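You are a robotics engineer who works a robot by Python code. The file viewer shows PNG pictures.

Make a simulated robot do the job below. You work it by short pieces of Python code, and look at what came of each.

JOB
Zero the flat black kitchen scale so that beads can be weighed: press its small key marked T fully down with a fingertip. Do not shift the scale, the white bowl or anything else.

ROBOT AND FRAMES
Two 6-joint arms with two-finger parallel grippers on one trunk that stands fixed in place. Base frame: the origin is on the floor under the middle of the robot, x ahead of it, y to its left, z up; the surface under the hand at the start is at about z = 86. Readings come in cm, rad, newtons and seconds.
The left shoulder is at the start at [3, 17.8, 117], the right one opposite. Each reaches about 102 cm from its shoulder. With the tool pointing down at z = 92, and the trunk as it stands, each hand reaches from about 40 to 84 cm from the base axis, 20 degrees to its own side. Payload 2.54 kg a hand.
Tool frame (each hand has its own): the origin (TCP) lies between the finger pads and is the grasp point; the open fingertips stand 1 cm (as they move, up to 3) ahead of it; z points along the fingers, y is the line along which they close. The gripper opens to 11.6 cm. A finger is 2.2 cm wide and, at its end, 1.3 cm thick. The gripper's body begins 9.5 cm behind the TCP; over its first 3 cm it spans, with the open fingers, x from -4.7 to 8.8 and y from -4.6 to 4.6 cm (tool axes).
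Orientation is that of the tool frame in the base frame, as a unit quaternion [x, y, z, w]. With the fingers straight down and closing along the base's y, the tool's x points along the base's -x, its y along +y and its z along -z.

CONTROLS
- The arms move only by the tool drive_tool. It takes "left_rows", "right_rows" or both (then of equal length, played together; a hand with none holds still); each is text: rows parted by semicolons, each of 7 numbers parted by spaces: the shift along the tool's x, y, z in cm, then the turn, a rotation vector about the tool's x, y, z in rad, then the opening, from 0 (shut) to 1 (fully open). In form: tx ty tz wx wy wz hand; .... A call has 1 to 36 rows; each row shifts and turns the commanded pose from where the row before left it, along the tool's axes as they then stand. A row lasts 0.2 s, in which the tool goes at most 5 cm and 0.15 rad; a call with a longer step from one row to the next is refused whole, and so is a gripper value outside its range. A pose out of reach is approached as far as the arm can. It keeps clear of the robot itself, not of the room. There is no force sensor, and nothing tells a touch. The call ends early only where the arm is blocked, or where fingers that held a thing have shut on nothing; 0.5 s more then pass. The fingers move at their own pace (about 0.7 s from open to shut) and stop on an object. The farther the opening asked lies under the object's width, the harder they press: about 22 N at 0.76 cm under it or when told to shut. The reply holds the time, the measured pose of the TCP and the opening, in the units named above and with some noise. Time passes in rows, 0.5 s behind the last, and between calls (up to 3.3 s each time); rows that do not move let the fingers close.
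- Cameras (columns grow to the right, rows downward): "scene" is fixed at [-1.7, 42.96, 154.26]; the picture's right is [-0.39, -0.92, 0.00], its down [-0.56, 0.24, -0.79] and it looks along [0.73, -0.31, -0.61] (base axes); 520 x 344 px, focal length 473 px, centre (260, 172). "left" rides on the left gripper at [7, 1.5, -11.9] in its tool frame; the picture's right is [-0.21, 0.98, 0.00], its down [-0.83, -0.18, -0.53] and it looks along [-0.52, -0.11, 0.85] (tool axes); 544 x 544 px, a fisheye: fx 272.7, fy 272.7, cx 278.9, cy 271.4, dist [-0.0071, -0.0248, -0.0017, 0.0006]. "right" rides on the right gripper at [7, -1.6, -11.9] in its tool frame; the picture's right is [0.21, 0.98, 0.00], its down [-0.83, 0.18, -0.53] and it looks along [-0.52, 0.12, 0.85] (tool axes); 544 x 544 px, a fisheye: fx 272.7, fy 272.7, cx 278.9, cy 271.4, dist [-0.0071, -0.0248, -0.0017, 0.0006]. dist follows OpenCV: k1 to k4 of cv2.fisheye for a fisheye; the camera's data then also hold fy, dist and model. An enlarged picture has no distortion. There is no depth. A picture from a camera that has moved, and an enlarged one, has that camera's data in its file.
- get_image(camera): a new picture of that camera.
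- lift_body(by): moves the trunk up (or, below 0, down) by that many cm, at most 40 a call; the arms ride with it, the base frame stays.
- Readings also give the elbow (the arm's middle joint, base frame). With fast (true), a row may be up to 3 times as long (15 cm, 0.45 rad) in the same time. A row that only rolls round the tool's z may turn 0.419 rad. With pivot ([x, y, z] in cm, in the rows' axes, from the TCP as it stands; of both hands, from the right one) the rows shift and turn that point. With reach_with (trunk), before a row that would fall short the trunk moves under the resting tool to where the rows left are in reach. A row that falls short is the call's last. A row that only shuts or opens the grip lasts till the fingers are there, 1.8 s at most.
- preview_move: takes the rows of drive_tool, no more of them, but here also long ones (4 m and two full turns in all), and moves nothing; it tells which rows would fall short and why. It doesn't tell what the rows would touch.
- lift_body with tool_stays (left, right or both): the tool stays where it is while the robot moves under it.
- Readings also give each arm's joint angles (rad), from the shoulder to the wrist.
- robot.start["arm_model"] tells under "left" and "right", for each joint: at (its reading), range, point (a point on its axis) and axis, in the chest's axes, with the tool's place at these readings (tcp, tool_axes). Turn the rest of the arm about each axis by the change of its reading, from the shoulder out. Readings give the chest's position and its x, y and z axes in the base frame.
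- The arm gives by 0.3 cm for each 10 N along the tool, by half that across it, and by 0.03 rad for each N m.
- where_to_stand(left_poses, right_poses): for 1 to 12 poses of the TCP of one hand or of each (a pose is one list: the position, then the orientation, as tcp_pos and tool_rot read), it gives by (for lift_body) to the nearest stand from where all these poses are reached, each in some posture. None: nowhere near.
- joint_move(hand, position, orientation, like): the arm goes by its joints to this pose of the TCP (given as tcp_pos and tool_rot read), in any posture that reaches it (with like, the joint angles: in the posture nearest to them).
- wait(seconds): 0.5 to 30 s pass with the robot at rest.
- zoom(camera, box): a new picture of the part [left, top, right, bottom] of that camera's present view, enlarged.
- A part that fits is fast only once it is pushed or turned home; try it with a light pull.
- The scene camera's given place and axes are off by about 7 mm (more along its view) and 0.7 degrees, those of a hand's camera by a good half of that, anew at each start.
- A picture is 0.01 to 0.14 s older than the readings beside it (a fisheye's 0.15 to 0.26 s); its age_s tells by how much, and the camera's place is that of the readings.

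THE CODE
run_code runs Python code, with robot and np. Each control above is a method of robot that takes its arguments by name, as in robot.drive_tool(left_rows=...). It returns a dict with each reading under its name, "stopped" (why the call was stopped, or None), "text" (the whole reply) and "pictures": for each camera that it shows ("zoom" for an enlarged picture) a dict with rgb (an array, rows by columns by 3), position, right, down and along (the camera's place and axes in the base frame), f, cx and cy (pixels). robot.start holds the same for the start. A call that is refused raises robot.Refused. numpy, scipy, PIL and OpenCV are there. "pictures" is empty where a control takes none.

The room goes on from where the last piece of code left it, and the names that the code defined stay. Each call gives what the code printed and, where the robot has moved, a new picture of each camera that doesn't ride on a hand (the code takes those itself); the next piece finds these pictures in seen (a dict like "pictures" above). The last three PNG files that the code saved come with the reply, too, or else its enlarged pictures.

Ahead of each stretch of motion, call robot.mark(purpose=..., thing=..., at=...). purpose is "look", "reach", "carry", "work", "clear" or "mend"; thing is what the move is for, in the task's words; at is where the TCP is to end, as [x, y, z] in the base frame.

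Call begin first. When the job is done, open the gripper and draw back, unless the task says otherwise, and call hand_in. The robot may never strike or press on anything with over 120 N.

Request:
begin()

```text
The code runs in /workdir/runs/start0.
time: 0.0
left_tcp_pos: [42.48, 40.54, 115.42]
left_tool_rot: [0.0, 1.0, -0.001, 0.0]
left_width: 11.59
left_joint angles: [0.525, 0.136, 0.0, 1.939, 0.002, 1.569, -0.525]
left_elbow: [6.92, 19.86, 151.98]
right_tcp_pos: [61.59, -4.99, 115.18]
right_tool_rot: [0.0, 1.0, -0.001, 0.0]
right_width: 11.6
right_joint angles: [-0.215, 0.532, 0.0, 1.801, 0.0, 1.569, 0.215]
right_elbow: [20.55, -13.92, 147.5]
trunk travel left (down, up): [-21.8, 32.2]
chest position: [0.38, 0.05, 116.75]
chest axes: [[1.0, 0.0, -0.0027], [0.0, 1.0, -0.0009], [0.0027, 0.0009, 1.0]]
at 0 s; pictures: scene
```

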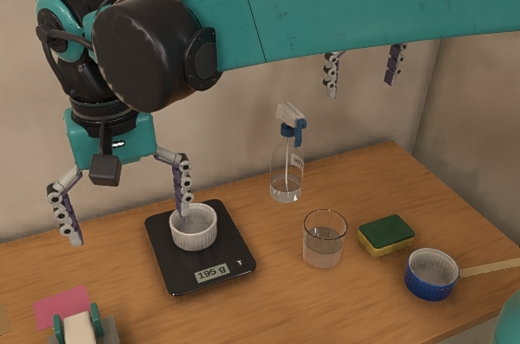

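```python
from PIL import Image
print(robot.start.keys())
z=robot.zoom(camera="scene", box=[140,190,270,310])
def save(p,n): Image.fromarray(p['rgb']).save(n)
def info(p): print({k:(np.round(v,4).tolist() if k!='model' else v) for k,v in p.items() if k!='rgb'})
Z0=z['pictures']['zoom']; save(Z0,'z0.png'); info(Z0)
L0=robot.get_image(camera='left')['pictures']['left']; save(L0,'l0.png'); info(L0)
R0=robot.get_image(camera='right')['pictures']['right']; save(R0,'r0.png'); info(R0)
```

```text
dict_keys(['stopped', 'text', 'time', 'left_tcp_pos', 'left_tool_rot', 'left_width', 'left_joint angles', 'left_elbow', 'right_tcp_pos', 'right_tool_rot', 'right_width', 'right_joint angles', 'right_elbow', 'trunk travel left (down, up)', 'chest position', 'chest axes', 'pictures', 'arm_model'])
{'position': [-1.7, 42.96, 154.26], 'right': [-0.3889, -0.9213, 0.0], 'down': [-0.5642, 0.2382, -0.7905], 'along': [0.7283, -0.3074, -0.6124], 'f': 1354.7, 'cx': 417.7, 'cy': -51.6, 'age_s': 0.027}
{'position': [35.35, 42.23, 127.28], 'right': [0.2147, 0.9767, -0.0015], 'down': [0.826, -0.1808, 0.534], 'along': [0.5213, -0.1159, -0.8454], 'f': 272.7, 'cx': 278.9, 'cy': 271.4, 'fy': 272.7, 'dist': [-0.0071, -0.0248, -0.0017, 0.0006], 'model': 'fisheye', 'age_s': 0.173}
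{'position': [54.66, -6.56, 127.0], 'right': [-0.2128, 0.9771, -0.0004], 'down': [0.8266, 0.1802, 0.5332], 'along': [0.521, 0.1131, -0.846], 'f': 272.7, 'cx': 278.9, 'cy': 271.4, 'fy': 272.7, 'dist': [-0.0071, -0.0248, -0.0017, 0.0006], 'model': 'fisheye', 'age_s': 0.24}
at 0 s; pictures: z0.png, l0.png, r0.png
```

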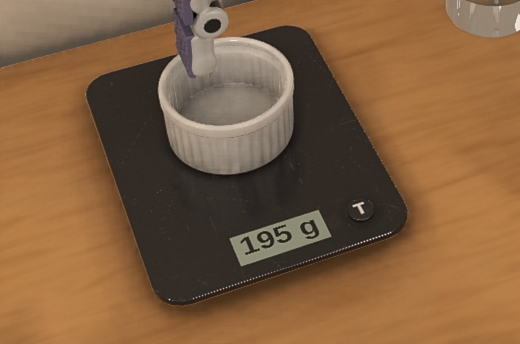

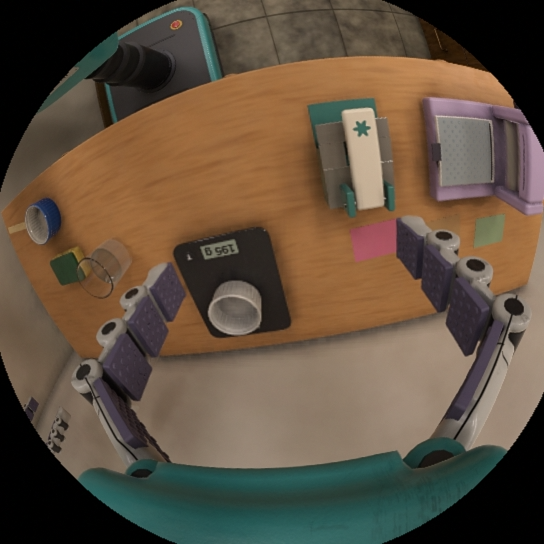

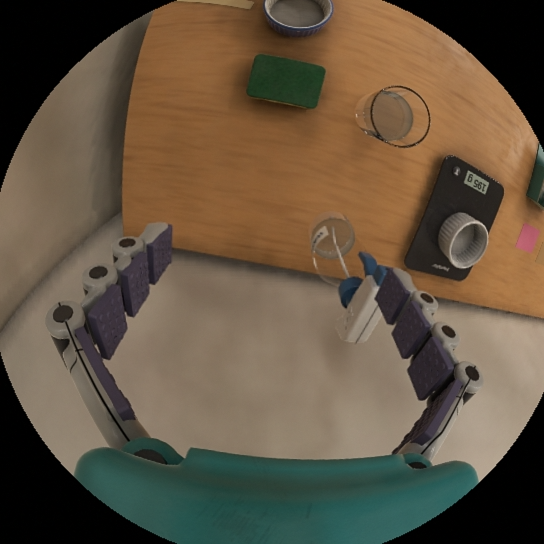

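```python
Z1=robot.zoom(camera="scene", box=[205,240,275,290])['pictures']['zoom']; save(Z1,'z1.png'); info(Z1)
ZL=robot.zoom(camera="left", box=[160,215,250,305])['pictures']['zoom']; save(ZL,'zl.png'); info(ZL)
ZR=robot.zoom(camera="right", box=[420,140,510,230])['pictures']['zoom']; save(ZR,'zr.png'); info(ZR)
```

```text
{'position': [-1.7, 42.96, 154.26], 'right': [-0.3889, -0.9213, 0.0], 'down': [-0.5642, 0.2382, -0.7905], 'along': [0.7283, -0.3074, -0.6124], 'f': 3251.3, 'cx': 397.6, 'cy': -467.8, 'age_s': 0.027}
{'position': [35.35, 42.23, 127.28], 'right': [0.2147, 0.9767, -0.0015], 'down': [0.826, -0.1808, 0.534], 'along': [0.5213, -0.1159, -0.8454], 'f': 1474.9, 'cx': 700.5, 'cy': 340.3, 'age_s': 0.173}
{'position': [54.66, -6.56, 127.0], 'right': [-0.2128, 0.9771, -0.0004], 'down': [0.8266, 0.1802, 0.5332], 'along': [0.521, 0.1131, -0.846], 'f': 676.0, 'cx': -390.2, 'cy': 594.7, 'age_s': 0.24}
at 0 s; pictures: z1.png, zl.png, zr.png
```

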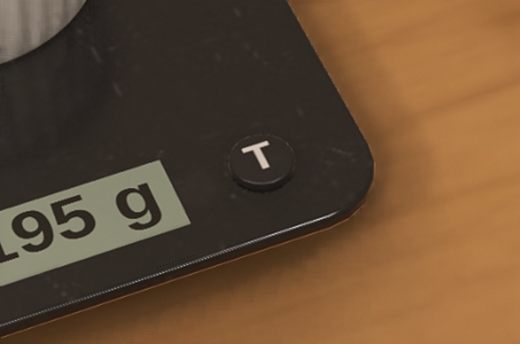

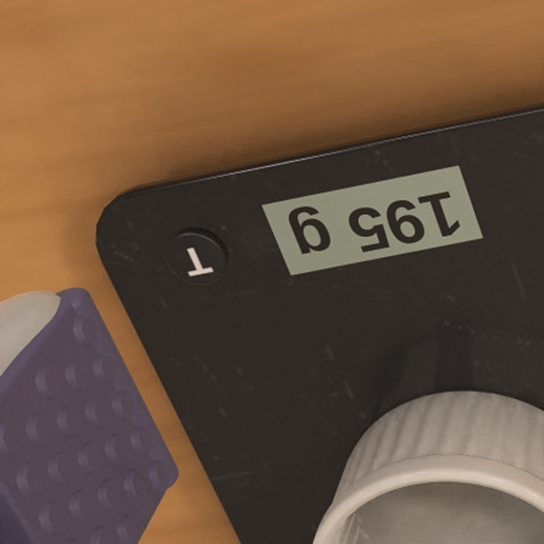

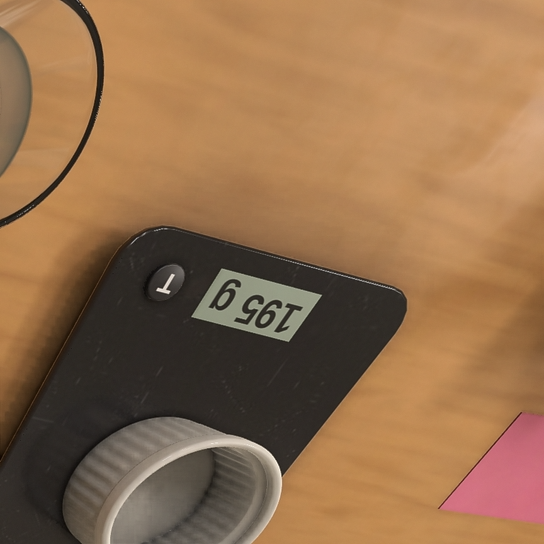

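```python
import cv2
def ray(p,u,v):
    if p.get('model')=='fisheye':
        K=np.array([[p['f'],0,p['cx']],[0,p['fy'],p['cy']],[0,0,1.]])
        x,y=cv2.fisheye.undistortPoints(np.array([[[u,v]]],float),K,np.array(p['dist'],float))[0,0]
    else: x,y=(u-p['cx'])/p['f'],(v-p['cy'])/p['f']
    d=x*np.array(p['right'])+y*np.array(p['down'])+np.array(p['along'])
    return np.array(p['position'],float),d/np.linalg.norm(d)
def tri(rs):
    A=sum(np.eye(3)-np.outer(d,d) for o,d in rs); b=sum((np.eye(3)-np.outer(d,d))@o for o,d in rs)
    X=np.linalg.solve(A,b); return X.round(2),[round(float(np.linalg.norm(np.cross(X-o,d))),2) for o,d in rs]
def onz(r,z): o,d=r; return (o+d*(z-o[2])/d[2]).round(2)
pts={'T':[(260,157),(198,260),(166,282)],
'dTR':[(161,160),(291,275),(192,317)],
'dBR':[(191,224),(262,205),(222,268)]}
for k,v in pts.items():
    rs=[ray(p,*uv) for p,uv in zip([Z1,ZL,ZR],v)]
    print(k,tri(rs),tri(rs[1:]),[onz(r,88.3) for r in rs])
print(tri([ray(ZL,483,238),ray(ZR,289,341)]),tri([ray(ZL,458,166),ray(ZR,322,295)]))
print('key dia',onz(ray(ZL,167,262),88.3),onz(ray(ZL,229,258),88.3))
print('bowl',tri([ray(L0,235,312),ray(R0,468,243),ray(Z0,227,86)]))
S0=robot.start['pictures']['scene']
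print('glass rim',tri([ray(L0,95,277),ray(R0,400,117),ray(S0,325,224)]))
a=robot.zoom(camera="left", box=[120,190,480,400])['pictures']['zoom']; save(a,'a.png')
b=robot.zoom(camera="scene", box=[30,120,220,260])['pictures']['zoom']; save(b,'b.png')
```

```text
T (array([53.34, 23.16, 88.23]), [0.55, 0.48, 0.12]) (array([53.31, 22.77, 88.5 ]), [0.07, 0.07]) [array([53.22, 23.75, 88.3 ]), array([53.33, 22.66, 88.3 ]), array([53.37, 22.96, 88.3 ])]
dTR (array([54.5 , 25.64, 88.08]), [0.49, 0.48, 0.1]) (array([54.49, 25.28, 88.39]), [0.11, 0.11]) [array([54.14, 26.2 , 88.3 ]), array([54.43, 25.22, 88.3 ]), array([54.59, 25.43, 88.3 ])]
dBR (array([52.08, 25.64, 88.06]), [0.5, 0.47, 0.09]) (array([52.08, 25.28, 88.34]), [0.1, 0.1]) [array([51.78, 26.21, 88.3 ]), array([51.99, 25.24, 88.3 ]), array([52.16, 25.37, 88.3 ])]
(array([54.49, 31.33, 88.35]), [0.06, 0.06]) (array([52.09, 31.32, 88.34]), [0.09, 0.09])
key dia [53.2  21.71 88.3 ] [53.47 23.6  88.3 ]
bowl (array([63.63, 28.68, 91.95]), [0.44, 0.08, 0.46])
glass rim (array([49.96,  7.57, 95.  ]), [0.67, 0.37, 0.84])
at 0 s; pictures: a.png, b.png
```

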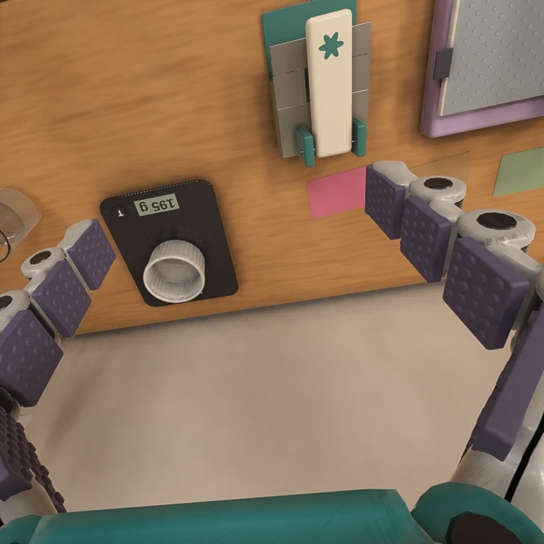

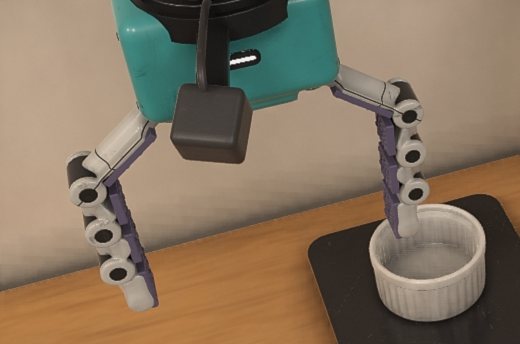

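```python
from scipy.spatial.transform import Rotation as Rot
Rt=Rot.from_quat([0,1,0,0]).as_matrix()
def rows(delta,n,g0,g1,ng=None):
    t=np.linspace(0,1,n+1); s=3*t**2-2*t**3
    d=Rt.T@np.array(delta,float); ng=ng or n
    return ';'.join('%.4f %.4f %.4f 0 0 0 %.3f'%(*(d*(s[i+1]-s[i])),g0+(g1-g0)*min(1,(i+1)/ng)) for i in range(n))
p0=np.array(robot.start['left_tcp_pos']); tgt=np.array([53.3,22.8,95.0])
rw=rows(tgt-p0,12,1,0,8)
print(robot.preview_move(left_rows=rw)['text'])
robot.mark(purpose='reach',thing='key marked T on the kitchen scale',at=tgt.tolist())
r=robot.drive_tool(left_rows=rw); print(r['text'])
L1=robot.get_image(camera='left')['pictures']['left']; save(L1,'l1.png'); info(L1)
ZL1=robot.zoom(camera="left", box=[220,190,340,310])['pictures']['zoom']; save(ZL1,'zl1.png'); info(ZL1)
Z2=robot.zoom(camera="scene", box=[180,200,300,290])['pictures']['zoom']; save(Z2,'z2.png'); info(Z2)
```

```text
every row is in reach
time: 3.6
left_tcp_pos: [53.42, 22.7, 95.35]
left_tool_rot: [0.0, 1.0, 0.001, 0.0]
left_width: 0.0
left_joint angles: [0.096, 0.609, 0.0, 2.485, -0.002, 1.569, -0.096]
left_elbow: [23.1, 20.18, 145.69]
right_tcp_pos: [61.7, -5.05, 115.22]
right_tool_rot: [0.0, 1.0, -0.001, -0.001]
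right_width: 11.6
right_joint angles: [-0.215, 0.532, 0.0, 1.801, -0.002, 1.569, 0.215]
right_elbow: [20.55, -13.92, 147.5]
left joints allow a turn about the tool's z of: [2.793, -2.967]
trunk travel left (down, up): [-21.8, 32.2]
chest position: [0.29, -0.0, 116.9]
chest axes: [[1.0, 0.0, -0.0033], [0.0, 1.0, -0.0005], [0.0033, 0.0005, 1.0]]
{'position': [46.21, 24.23, 107.21], 'right': [0.2133, 0.977, 0.0005], 'down': [0.8266, -0.1808, 0.5329], 'along': [0.5208, -0.1132, -0.8461], 'f': 272.7, 'cx': 278.9, 'cy': 271.4, 'fy': 272.7, 'dist': [-0.0071, -0.0248, -0.0017, 0.0006], 'model': 'fisheye', 'age_s': 0.169}
{'position': [46.21, 24.23, 107.21], 'right': [0.2133, 0.977, 0.0005], 'down': [0.8266, -0.1808, 0.5329], 'along': [0.5208, -0.1132, -0.8461], 'f': 1177.1, 'cx': 266.8, 'cy': 371.2, 'age_s': 0.169}
{'position': [-1.7, 42.96, 154.26], 'right': [-0.3889, -0.9213, 0.0], 'down': [-0.5642, 0.2382, -0.7905], 'along': [0.7283, -0.3074, -0.6124], 'f': 1806.3, 'cx': 336.4, 'cy': -107.0, 'age_s': 0.024}
at 4 s; pictures: scene, l1.png, zl1.png, z2.png
```

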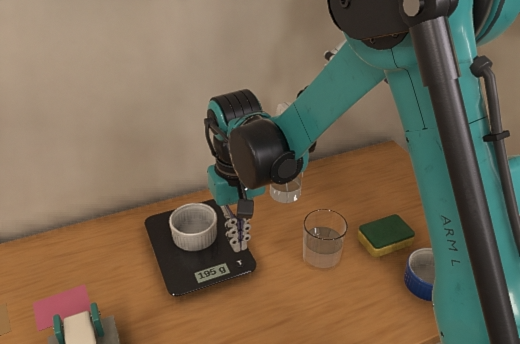

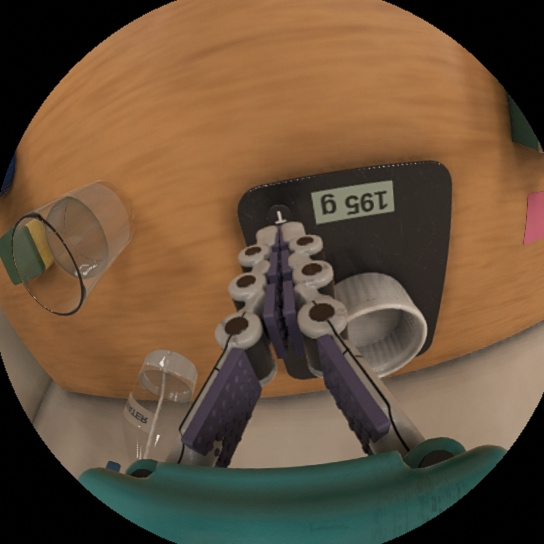

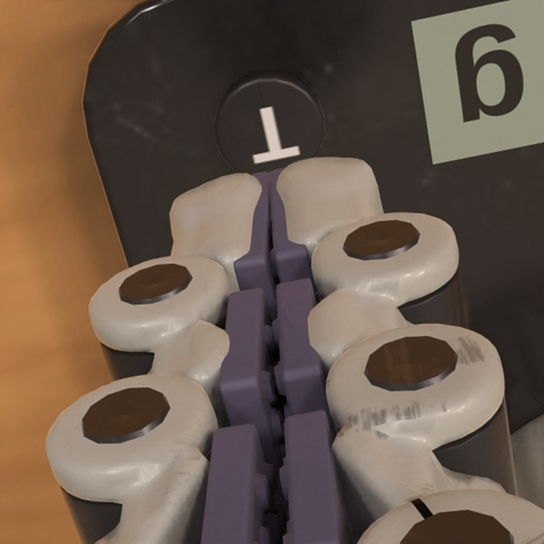

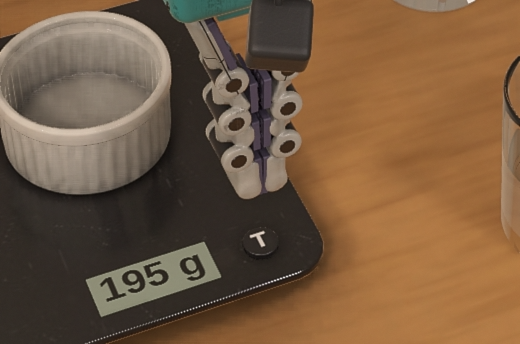

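```python
print('key',tri([ray(ZL,198,260),ray(ZL1,271,133)]),tri([ray(ZL,198,260),ray(ZL1,271,133),ray(ZR,166,282)]))
print('disp',tri([ray(ZL,291,275),ray(ZL1,435,163)]),tri([ray(ZL,262,205),ray(ZL1,412,21)]))
print(onz(ray(ZL1,217,135),88.5),onz(ray(ZL1,325,128),88.5),onz(ray(ZL1,265,80),88.5))
def onx(r,x): o,d=r; return (o+d*(x-o[0])/d[0]).round(2)
for x in (52.1,52.2,52.3,52.4): print(x,onx(ray(ZL1,270,170),x),onx(ray(Z2,264,194),x))
print('scene key',onx(ray(Z2,260,240),53.3))
```

```text
key (array([53.16, 22.81, 88.6 ]), [0.03, 0.03]) (array([53.27, 22.78, 88.46]), [0.04, 0.09, 0.11])
disp (array([54.22, 25.38, 88.67]), [0.02, 0.02]) (array([51.82, 25.37, 88.61]), [0.04, 0.04])
[53.   21.91 88.5 ] [53.27 23.69 88.5 ] [52.26 22.89 88.5 ]
52.1 [52.1  23.   92.69] [52.1  23.85 92.66]
52.2 [52.2  22.97 92.44] [52.2  23.82 92.54]
52.3 [52.3  22.95 92.19] [52.3  23.78 92.43]
52.4 [52.4  22.93 91.95] [52.4  23.75 92.31]
scene key [53.3  23.71 88.21]
at 4 s; pictures: none, as the robot has not moved
```

```python
robot.mark(purpose='work',thing='key marked T on the kitchen scale',at=[53.2,22.7,90.9])
rw=';'.join('%.3f %.3f %.3f 0 0 0 0'%v for v in [(0.03,-0.03,0.6),(0.04,-0.04,1.1),(0.03,-0.03,1.0),(0,0,0.65),(0,0,0.4),(0,0,0.3),(0,0,0.2),(0,0,0)])
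r=robot.drive_tool(left_rows=rw); print(r['text'])
ZL2=robot.zoom(camera="left", box=[220,150,440,320])['pictures']['zoom']; save(ZL2,'zl2.png'); info(ZL2)
Z3=robot.zoom(camera="scene", box=[190,235,275,292])['pictures']['zoom']; save(Z3,'z3.png'); info(Z3)
```

```text
time: 5.3
left_tcp_pos: [53.04, 22.61, 91.09]
left_tool_rot: [0.0, 1.0, 0.001, 0.0]
left_width: 0.0
left_joint angles: [0.096, 0.709, 0.0, 2.599, -0.002, 1.567, -0.094]
left_elbow: [25.75, 19.98, 143.82]
right_tcp_pos: [61.71, -5.05, 115.22]
right_tool_rot: [0.0, 1.0, -0.001, -0.001]
right_width: 11.6
right_joint angles: [-0.215, 0.531, 0.0, 1.801, -0.002, 1.569, 0.215]
right_elbow: [20.55, -13.92, 147.5]
left joints allow a turn about the tool's z of: [2.793, -2.967]
trunk travel left (down, up): [-21.8, 32.2]
chest position: [0.31, -0.0, 116.89]
chest axes: [[1.0, 0.0, -0.0034], [0.0, 1.0, -0.0006], [0.0034, 0.0006, 1.0]]
{'position': [45.98, 24.31, 102.97], 'right': [0.2144, 0.9767, 0.0021], 'down': [0.8261, -0.1825, 0.5331], 'along': [0.5212, -0.1125, -0.846], 'f': 556.0, 'cx': 131.2, 'cy': 369.8, 'age_s': 0.178}
{'position': [-1.7, 42.96, 154.26], 'right': [-0.3889, -0.9213, 0.0], 'down': [-0.5642, 0.2382, -0.7905], 'along': [0.7283, -0.3074, -0.6124], 'f': 2852.0, 'cx': 426.0, 'cy': -380.2, 'age_s': 0.032}
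at 5 s; pictures: scene, zl2.png, z3.png
```

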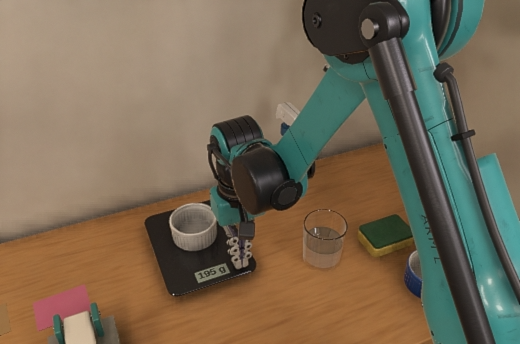

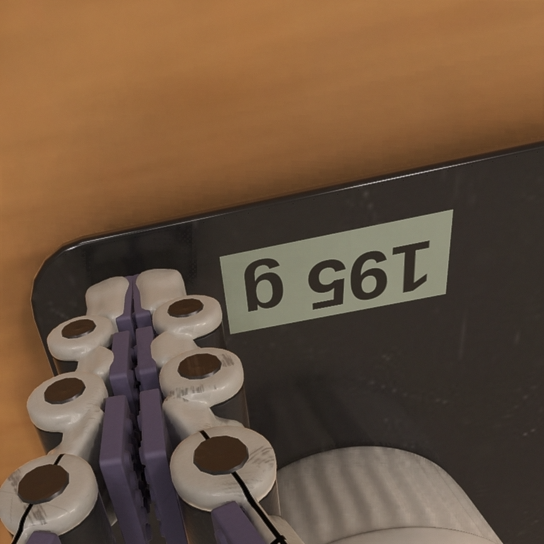

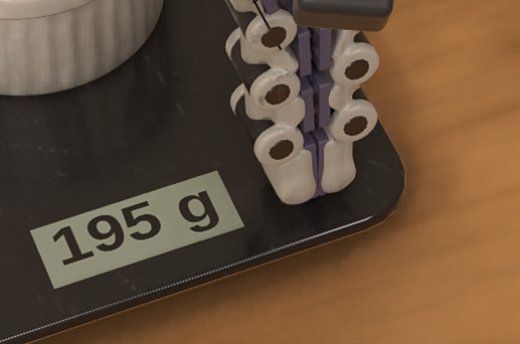

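```python
print('disp',tri([ray(ZL,291,275),ray(ZL1,435,163),ray(ZL2,230,334),ray(ZR,192,317)]),tri([ray(ZL,262,205),ray(ZL1,412,21),ray(ZL2,220,257),ray(ZR,222,268)]))
print(tri([ray(ZL1,435,163),ray(ZL2,230,334)]),tri([ray(ZL1,412,21),ray(ZL2,220,257)]))
for z in (88.0,88.2,88.4,88.6):
    c=[onz(ray(ZL2,*uv),z) for uv in [(230,334),(220,257),(453,209),(446,294)]]
    c0=[onz(ray(ZL,*uv),z) for uv in [(291,275),(262,205),(458,166),(483,238)]]
    print(z,c[0],c0[0],np.linalg.norm(c[0]-c[3]),np.linalg.norm(c[1]-c[2]),np.linalg.norm(c0[0]-c0[3]),np.linalg.norm(c0[1]-c0[2]))
for x in (51.9,52.0,52.1,52.2): print(x,onx(ray(ZL2,132,275),x),onx(ray(Z3,320,196),x))
Z4=robot.zoom(camera="scene", box=[222,248,262,276])['pictures']['zoom']; save(Z4,'z4.png')
ZL3=robot.zoom(camera="left", box=[240,190,320,270])['pictures']['zoom']
Image.fromarray((255*(ZL3['rgb']/255)**0.55).astype('uint8')).save('zl3.png')
Image.fromarray((255*(Z4['rgb']/255)**0.55).astype('uint8')).save('z4.png')
ZR2=robot.zoom(camera="right", box=[435,150,485,200])['pictures']['zoom']
Image.fromarray((255*(ZR2['rgb']/255)**0.55).astype('uint8')).save('zr2.png')
```

```text
disp (array([54.44, 25.39, 88.34]), [0.15, 0.09, 0.13, 0.16]) (array([52.  , 25.39, 88.29]), [0.15, 0.11, 0.16, 0.17])
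(array([54.12, 25.43, 88.83]), [0.05, 0.05]) (array([51.59, 25.4 , 89.22]), [0.07, 0.07])
88.0 [54.59 25.55 88.  ] [54.57 25.09 88.  ] 6.350125983002225 6.32 6.1300734090221125 6.090073891177347
88.2 [54.48 25.53 88.2 ] [54.48 25.18 88.2 ] 6.270071769924169 6.23 6.090032840633948 6.060033003210459
88.4 [54.36 25.52 88.4 ] [54.38 25.26 88.4 ] 6.18012944848245 6.140008143317076 6.070032948839731 6.030074626403887
88.6 [54.24 25.5  88.6 ] [54.28 25.35 88.6 ] 6.100131146131206 6.060008250819465 6.030074626403887 6.000033333240741
51.9 [51.9  23.07 88.4 ] [51.9  23.78 88.44]
52.0 [52.   23.05 88.15] [52.   23.74 88.32]
52.1 [52.1  23.02 87.91] [52.1  23.71 88.2 ]
52.2 [52.2  23.   87.66] [52.2  23.67 88.07]
at 5 s; pictures: zl3.png, z4.png, zr2.png
```

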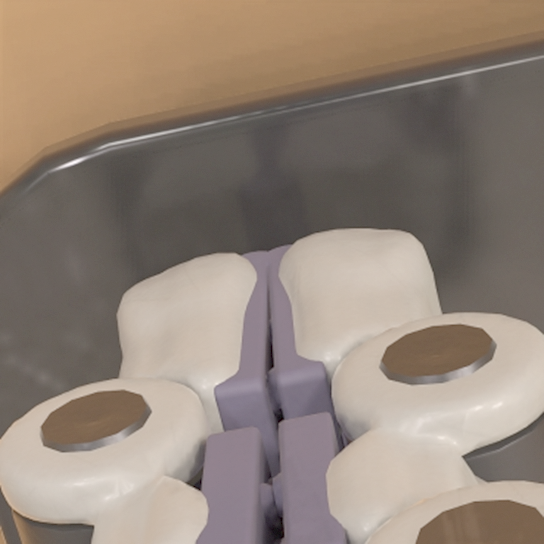

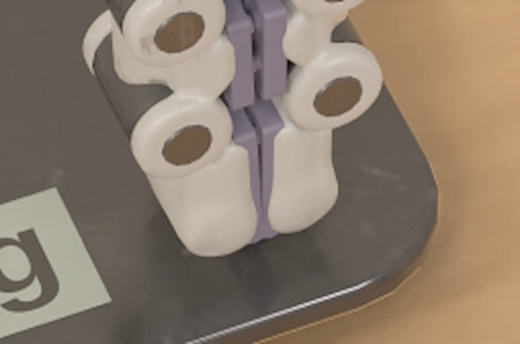

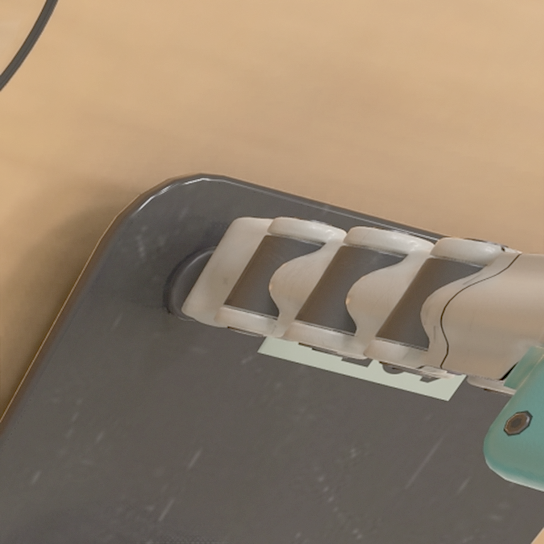

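```python
robot.mark(purpose='work',thing='key marked T on the kitchen scale',at=[53.1,22.6,90.5])
r=robot.drive_tool(left_rows='0 0 0.25 0 0 0 0;0 0 0.2 0 0 0 0;0 0 0.15 0 0 0 0;0 0 0 0 0 0 0'); print(r['text'])
ZL4=robot.zoom(camera="left", box=[220,150,440,320])['pictures']['zoom']; save(ZL4,'zl4.png'); info(ZL4)
Z5=robot.zoom(camera="scene", box=[190,235,275,292])['pictures']['zoom']; save(Z5,'z5.png')
ZR3=robot.zoom(camera="right", box=[435,150,485,200])['pictures']['zoom']
Image.fromarray((255*(ZR3['rgb']/255)**0.55).astype('uint8')).save('zr3.png')
```

```text
time: 6.3
left_tcp_pos: [53.05, 22.66, 90.66]
left_tool_rot: [0.0, 1.0, 0.001, 0.0]
left_width: 0.0
left_joint angles: [0.094, 0.724, 0.0, 2.611, -0.002, 1.567, -0.094]
left_elbow: [26.17, 19.98, 143.38]
right_tcp_pos: [61.69, -5.06, 115.23]
right_tool_rot: [0.0, 1.0, -0.001, -0.001]
right_width: 11.6
right_joint angles: [-0.215, 0.531, 0.0, 1.801, -0.002, 1.569, 0.215]
right_elbow: [20.55, -13.92, 147.5]
left joints allow a turn about the tool's z of: [2.793, -2.967]
trunk travel left (down, up): [-21.8, 32.2]
chest position: [0.28, -0.01, 116.9]
chest axes: [[1.0, 0.0, -0.0031], [0.0, 1.0, -0.0005], [0.0031, 0.0005, 1.0]]
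{'position': [46.0, 24.1, 102.34], 'right': [0.2135, 0.9769, 0.002], 'down': [0.8254, -0.1815, 0.5346], 'along': [0.5226, -0.1125, -0.8451], 'f': 556.0, 'cx': 131.2, 'cy': 369.8, 'age_s': 0.16}
at 6 s; pictures: scene, zl4.png, z5.png, zr3.png
```

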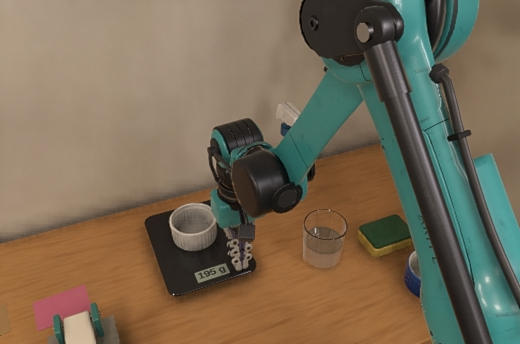

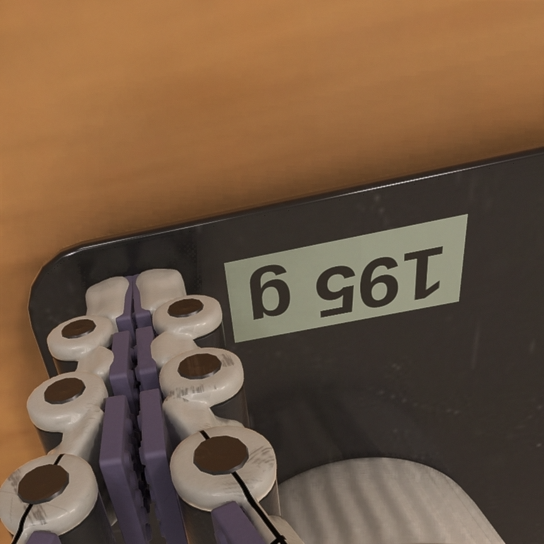

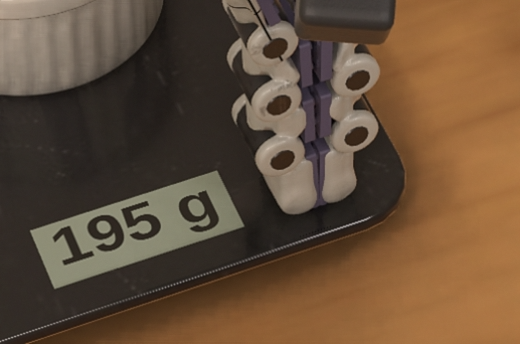

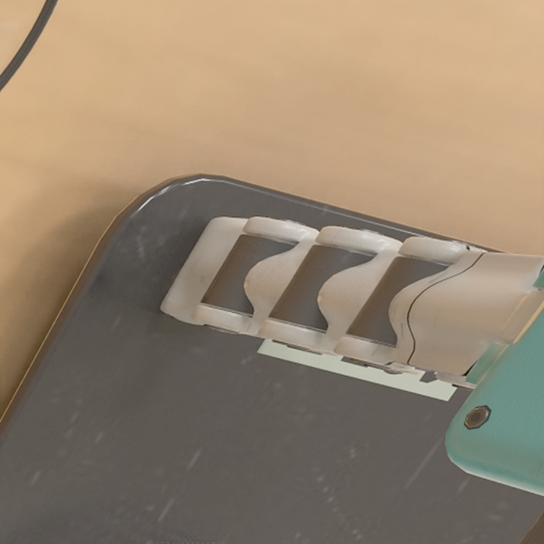

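```python
def proj(p,X):
    d=np.array(X)-np.array(p['position']); z=d@np.array(p['along'])
    return np.round([p['cx']+p['f']*(d@np.array(p['right']))/z,p['cy']+p['f']*(d@np.array(p['down']))/z],1)
for z in (89.2,88.9,88.6,88.3): print(z,proj(ZR3,[54.2,21.7,z]),proj(ZR3,[52.0,21.7,z]),proj(Z5,[52.0,23.7,z]))
def shift(a,b,box):
    g=lambda p:cv2.cvtColor(p['rgb'],cv2.COLOR_RGB2GRAY)
    t=g(a)[box[1]:box[3],box[0]:box[2]]; m=cv2.matchTemplate(g(b),t,cv2.TM_CCOEFF_NORMED); _,v,_,l=cv2.minMaxLoc(m); return l[0]-box[0],l[1]-box[1],v
print(shift(ZR2,ZR3,(205,215,290,335)),shift(Z3,Z5,(255,105,378,195)))
def ony(r,y): o,d=r; return (o+d*(y-o[1])/d[1]).round(2)
for y in (21.4,21.6,21.8,22.0): print(ony(ray(ZR3,163,308),y),ony(ray(ZR3,210,220),y))
print(onz(ray(ZR2,170,285),88.5),onz(ray(ZR2,178,285),88.6))
```

```text
89.2 [166.5 307.7] [220.5 216.8] [320.5 175.8]
88.9 [158.9 306. ] [212.3 215.6] [320.7 182.5]
88.6 [151.5 304.3] [204.2 214.5] [321.  189.2]
88.3 [144.1 302.5] [196.2 213.4] [321.2 195.9]
(-24, -1, 0.9441368579864502) (1, 10, 0.9918627142906189)
[54.23 21.4  89.49] [52.13 21.4  89.31]
[54.22 21.6  89.22] [52.11 21.6  89.04]
[54.22 21.8  88.95] [52.09 21.8  88.77]
[54.22 22.   88.68] [52.07 22.   88.5 ]
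[53.69 21.95 88.5 ] [53.64 22.09 88.6 ]
at 6 s; pictures: none, as the robot has not moved
```

```python
Z6=robot.zoom(camera="scene", box=[222,248,262,276])['pictures']['zoom']
Z7=robot.zoom(camera="scene", box=[190,235,275,292])['pictures']['zoom']
q=robot.zoom(camera="left", box=[240,190,320,270]); ZL5=q['pictures']['zoom']; print(q['text'])
ZR4=robot.zoom(camera="right", box=[435,150,485,200])['pictures']['zoom']
info(ZL3); info(ZL5); info(ZR2); info(ZR4)
print(shift(Z4,Z6,(130,90,235,255)),Z6['f'],shift(Z5,Z7,(255,115,378,205)),shift(ZR3,ZR4,(185,215,270,335)))
gam=lambda p,n:Image.fromarray((255*(p['rgb']/255)**0.55).astype('uint8')).save(n)
gam(Z6,'z6.png');gam(ZL5,'zl5.png');gam(Z7,'z7.png')
```

```text
6.53 times; it has an f, cx and cy of its own
{'position': [45.98, 24.31, 102.97], 'right': [0.2144, 0.9767, 0.0021], 'down': [0.8261, -0.1825, 0.5331], 'along': [0.5212, -0.1125, -0.846], 'f': 1781.9, 'cx': 264.3, 'cy': 552.6, 'age_s': 0.178}
{'position': [46.0, 24.1, 102.34], 'right': [0.2135, 0.9769, 0.002], 'down': [0.8254, -0.1815, 0.5346], 'along': [0.5226, -0.1125, -0.8451], 'f': 1781.9, 'cx': 264.3, 'cy': 552.6, 'age_s': 0.16}
{'position': [54.84, -6.51, 127.07], 'right': [-0.215, 0.9766, -0.0017], 'down': [0.8268, 0.183, 0.5318], 'along': [0.5197, 0.1129, -0.8469], 'f': 1321.9, 'cx': -883.4, 'cy': 894.2, 'age_s': 0.246}
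{'position': [54.82, -6.52, 127.09], 'right': [-0.215, 0.9766, -0.0017], 'down': [0.8268, 0.1829, 0.5319], 'along': [0.5198, 0.1129, -0.8468], 'f': 1321.9, 'cx': -883.4, 'cy': 894.2, 'age_s': 0.228}
(3, 21, 0.9939388632774353) 5805.8 (0, 0, 0.9997279644012451) (0, 0, 0.9995264410972595)
at 6 s; pictures: z6.png, zl5.png, z7.png
```

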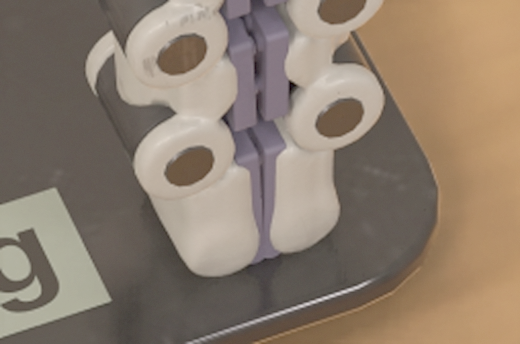

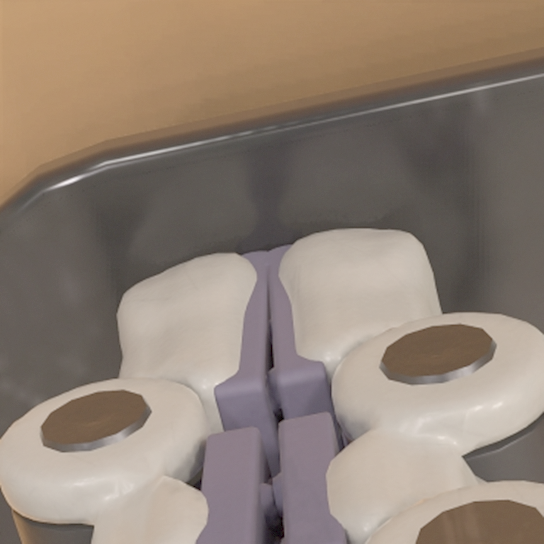

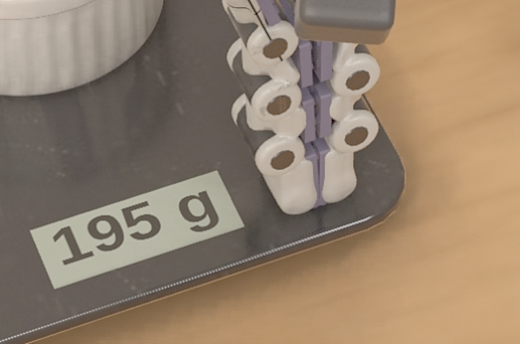

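```python
robot.mark(purpose='work',thing='key marked T on the kitchen scale',at=[53.1,22.6,90.0])
r=robot.drive_tool(left_rows='0 0 0.25 0 0 0 0;0 0 0.2 0 0 0 0;0 0 0.15 0 0 0 0;0 0 0 0 0 0 0'); print(r['text'])
Z8=robot.zoom(camera="scene", box=[190,235,275,292])['pictures']['zoom']
ZL6=robot.zoom(camera="left", box=[240,190,320,270])['pictures']['zoom']; info(ZL6)
ZR5=robot.zoom(camera="right", box=[435,150,485,200])['pictures']['zoom']
print(shift(Z7,Z8,(255,115,378,205)),shift(ZR4,ZR5,(185,215,270,335)))
gam(Z8,'z8.png');gam(ZL6,'zl6.png');gam(ZR5,'zr5.png')
```

```text
time: 7.1
left_tcp_pos: [53.04, 22.65, 90.62]
left_tool_rot: [0.0, 1.0, 0.001, 0.001]
left_width: 0.0
left_joint angles: [0.096, 0.728, 0.0, 2.613, -0.002, 1.566, -0.094]
left_elbow: [26.24, 19.94, 143.44]
right_tcp_pos: [61.81, -5.09, 115.2]
right_tool_rot: [0.0, 1.0, -0.001, -0.001]
right_width: 11.6
right_joint angles: [-0.213, 0.534, 0.0, 1.801, -0.002, 1.571, 0.213]
right_elbow: [20.71, -13.88, 147.41]
left joints allow a turn about the tool's z of: [2.793, -2.967]
trunk travel left (down, up): [-21.8, 32.2]
chest position: [0.23, 0.1, 116.95]
chest axes: [[1.0, 0.0, -0.002], [0.0, 1.0, 0.0001], [0.002, -0.0001, 1.0]]
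{'position': [45.91, 24.08, 102.26], 'right': [0.2134, 0.9769, 0.0024], 'down': [0.8255, -0.1816, 0.5343], 'along': [0.5225, -0.112, -0.8453], 'f': 1781.9, 'cx': 264.3, 'cy': 552.6, 'age_s': 0.176}
(0, 1, 0.9950475096702576) (-4, 1, 0.984505295753479)
at 7 s; pictures: scene, z8.png, zl6.png, zr5.png
```

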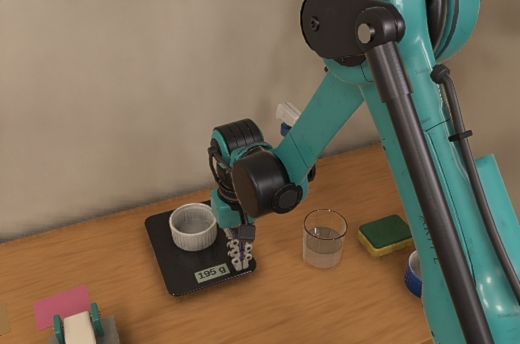

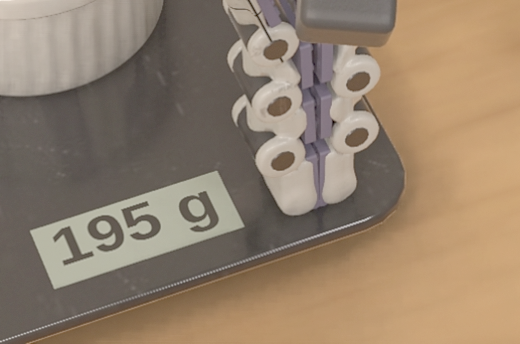

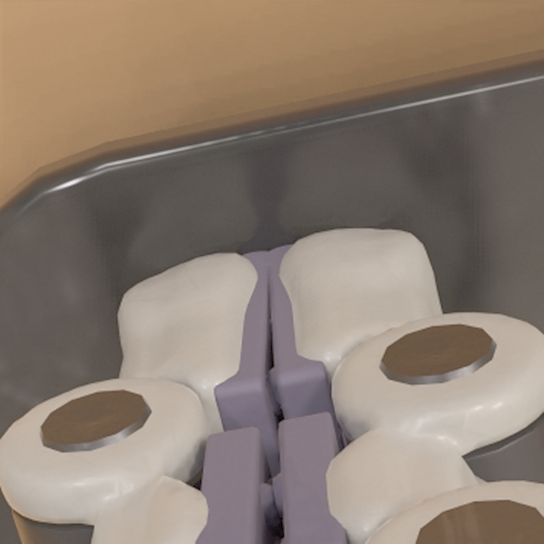

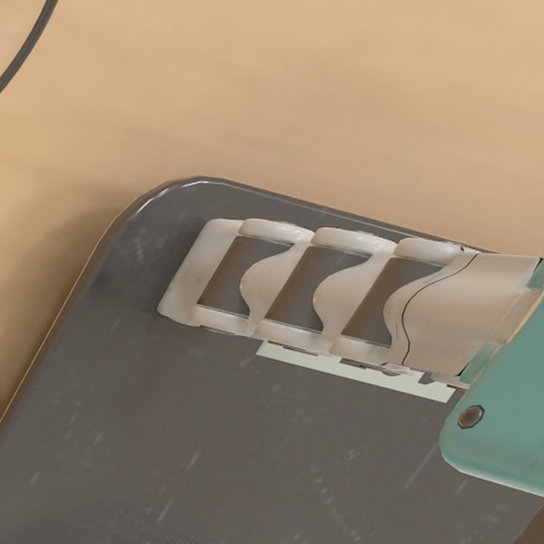

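```python
robot.mark(purpose='clear',thing='key marked T on the kitchen scale',at=[53.1,22.6,95.0])
r=robot.drive_tool(left_rows=rows([0,0,5.1],5,0,0)); print(r['text'])
Z9=robot.zoom(camera="scene", box=[140,190,270,310])['pictures']['zoom']; save(Z9,'z9.png')
ZL7=robot.zoom(camera="left", box=[220,150,440,320])['pictures']['zoom']; save(ZL7,'zl7.png')
```

```text
time: 8.6
left_tcp_pos: [52.84, 22.6, 94.88]
left_tool_rot: [0.0, 1.0, 0.001, -0.001]
left_width: 0.0
left_joint angles: [0.094, 0.616, 0.0, 2.503, -0.002, 1.569, -0.094]
left_elbow: [23.37, 19.65, 145.92]
right_tcp_pos: [61.66, -5.01, 115.15]
right_tool_rot: [0.0, 1.0, -0.001, -0.001]
right_width: 11.6
right_joint angles: [-0.215, 0.532, 0.0, 1.801, -0.002, 1.569, 0.215]
right_elbow: [20.51, -13.93, 147.28]
left joints allow a turn about the tool's z of: [2.793, -2.967]
trunk travel left (down, up): [-21.8, 32.2]
chest position: [0.39, 0.09, 116.81]
chest axes: [[1.0, 0.0, -0.0031], [0.0, 1.0, -0.0005], [0.0031, 0.0005, 1.0]]
at 9 s; pictures: scene, z9.png, zl7.png
```

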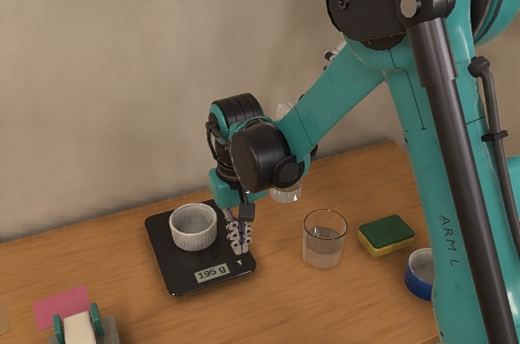

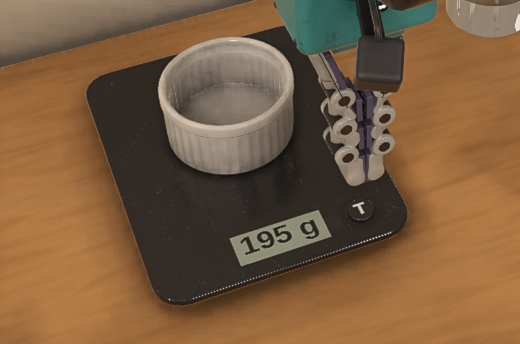

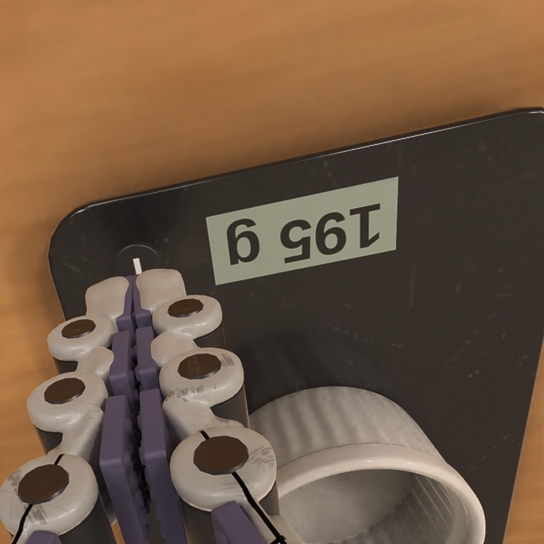

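```python
r=robot.wait(seconds=2); print(r['left_tcp_pos'])
Z10=robot.zoom(camera="scene", box=[205,240,275,290])['pictures']['zoom']; gam(Z10,'z10.png')
ZL8=robot.zoom(camera="left", box=[250,185,310,245])['pictures']['zoom']; gam(ZL8,'zl8.png'); info(ZL8)
ZR6=robot.zoom(camera="right", box=[435,150,485,200])['pictures']['zoom']; gam(ZR6,'zr6.png')
```

```text
[52.87, 22.62, 94.87]
{'position': [45.93, 24.16, 106.74], 'right': [0.2135, 0.9769, 0.0019], 'down': [0.8258, -0.1816, 0.5339], 'along': [0.5219, -0.1125, -0.8455], 'f': 2029.4, 'cx': 263.3, 'cy': 705.0, 'age_s': 0.156}
at 11 s; pictures: scene, z10.png, zl8.png, zr6.png
```

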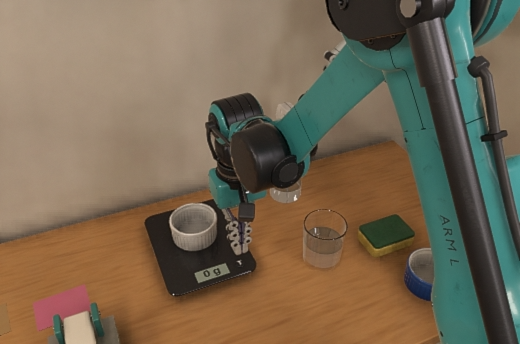

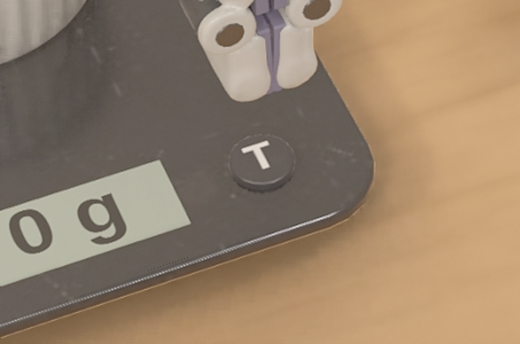

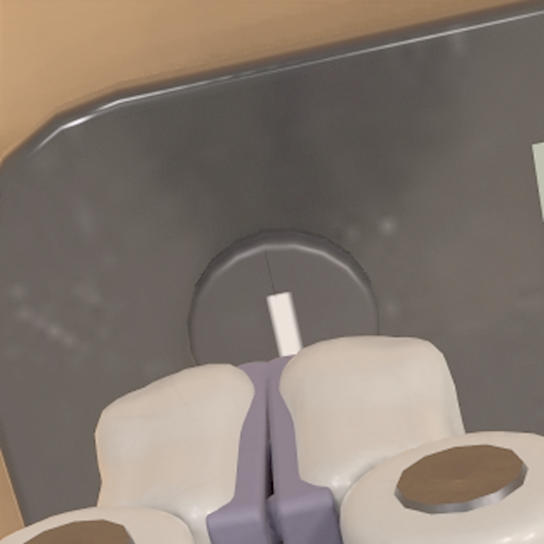

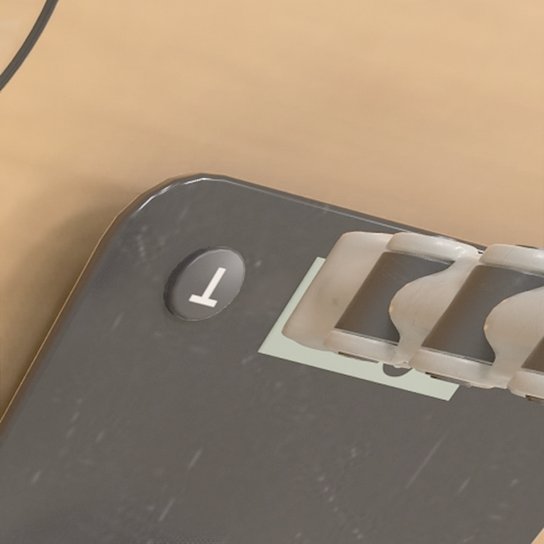

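```python
robot.mark(purpose='clear',thing='kitchen scale',at=[48.9,25.6,110.0])
r=robot.drive_tool(left_rows=rows([-4,3,15],8,0,1)); print(r['text'])
Z11=robot.zoom(camera="scene", box=[140,190,270,310])['pictures']['zoom']; save(Z11,'z11.png')
print(shift(Z0,Z11,(160,100,300,180)),shift(Z0,Z11,(340,185,415,250)))
save(robot.get_image(camera='left')['pictures']['left'],'l9.png')
```

```text
time: 12.6
left_tcp_pos: [49.11, 25.63, 109.81]
left_tool_rot: [0.0, 1.0, -0.001, -0.002]
left_width: 11.6
left_joint angles: [0.169, 0.241, 0.0, 2.108, 0.003, 1.573, -0.168]
left_elbow: [10.94, 19.32, 151.36]
right_tcp_pos: [61.68, -4.99, 115.13]
right_tool_rot: [0.0, 1.0, -0.001, -0.001]
right_width: 11.6
right_joint angles: [-0.213, 0.534, 0.0, 1.801, -0.002, 1.571, 0.213]
right_elbow: [20.55, -13.84, 147.29]
left joints allow a turn about the tool's z of: [2.793, -3.142]
trunk travel left (down, up): [-21.8, 32.2]
chest position: [0.38, 0.1, 116.81]
chest axes: [[1.0, 0.0, -0.003], [0.0, 1.0, -0.0006], [0.003, 0.0006, 1.0]]
(0, 0, 0.9990713596343994) (0, 0, 0.9990044236183167)
at 13 s; pictures: scene, z11.png, l9.png
```

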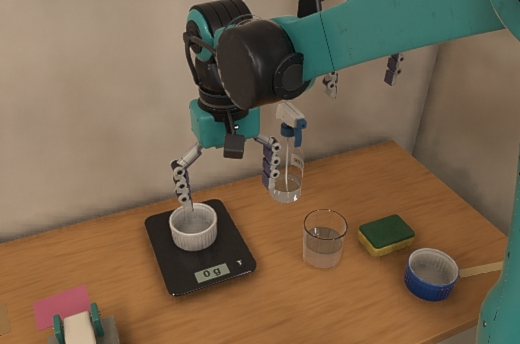

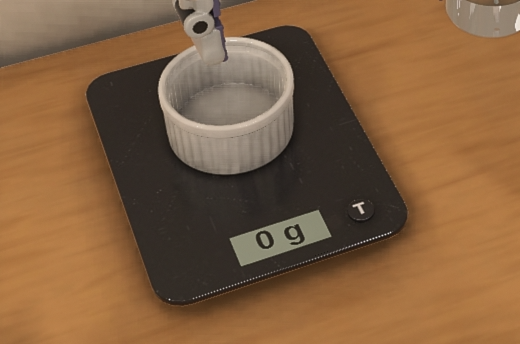

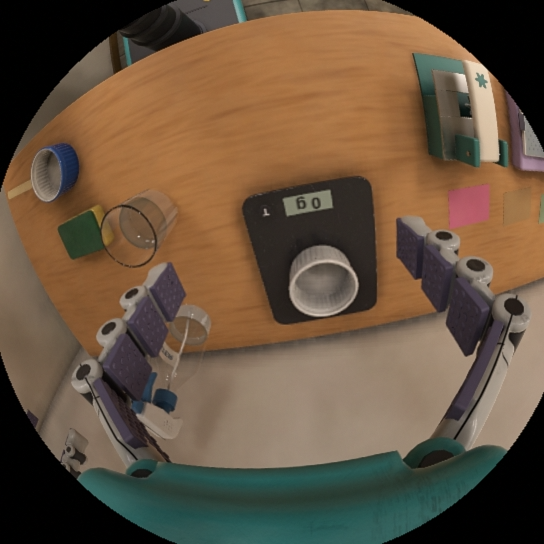

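Request:
hand_in()

```text
Handed in.
```

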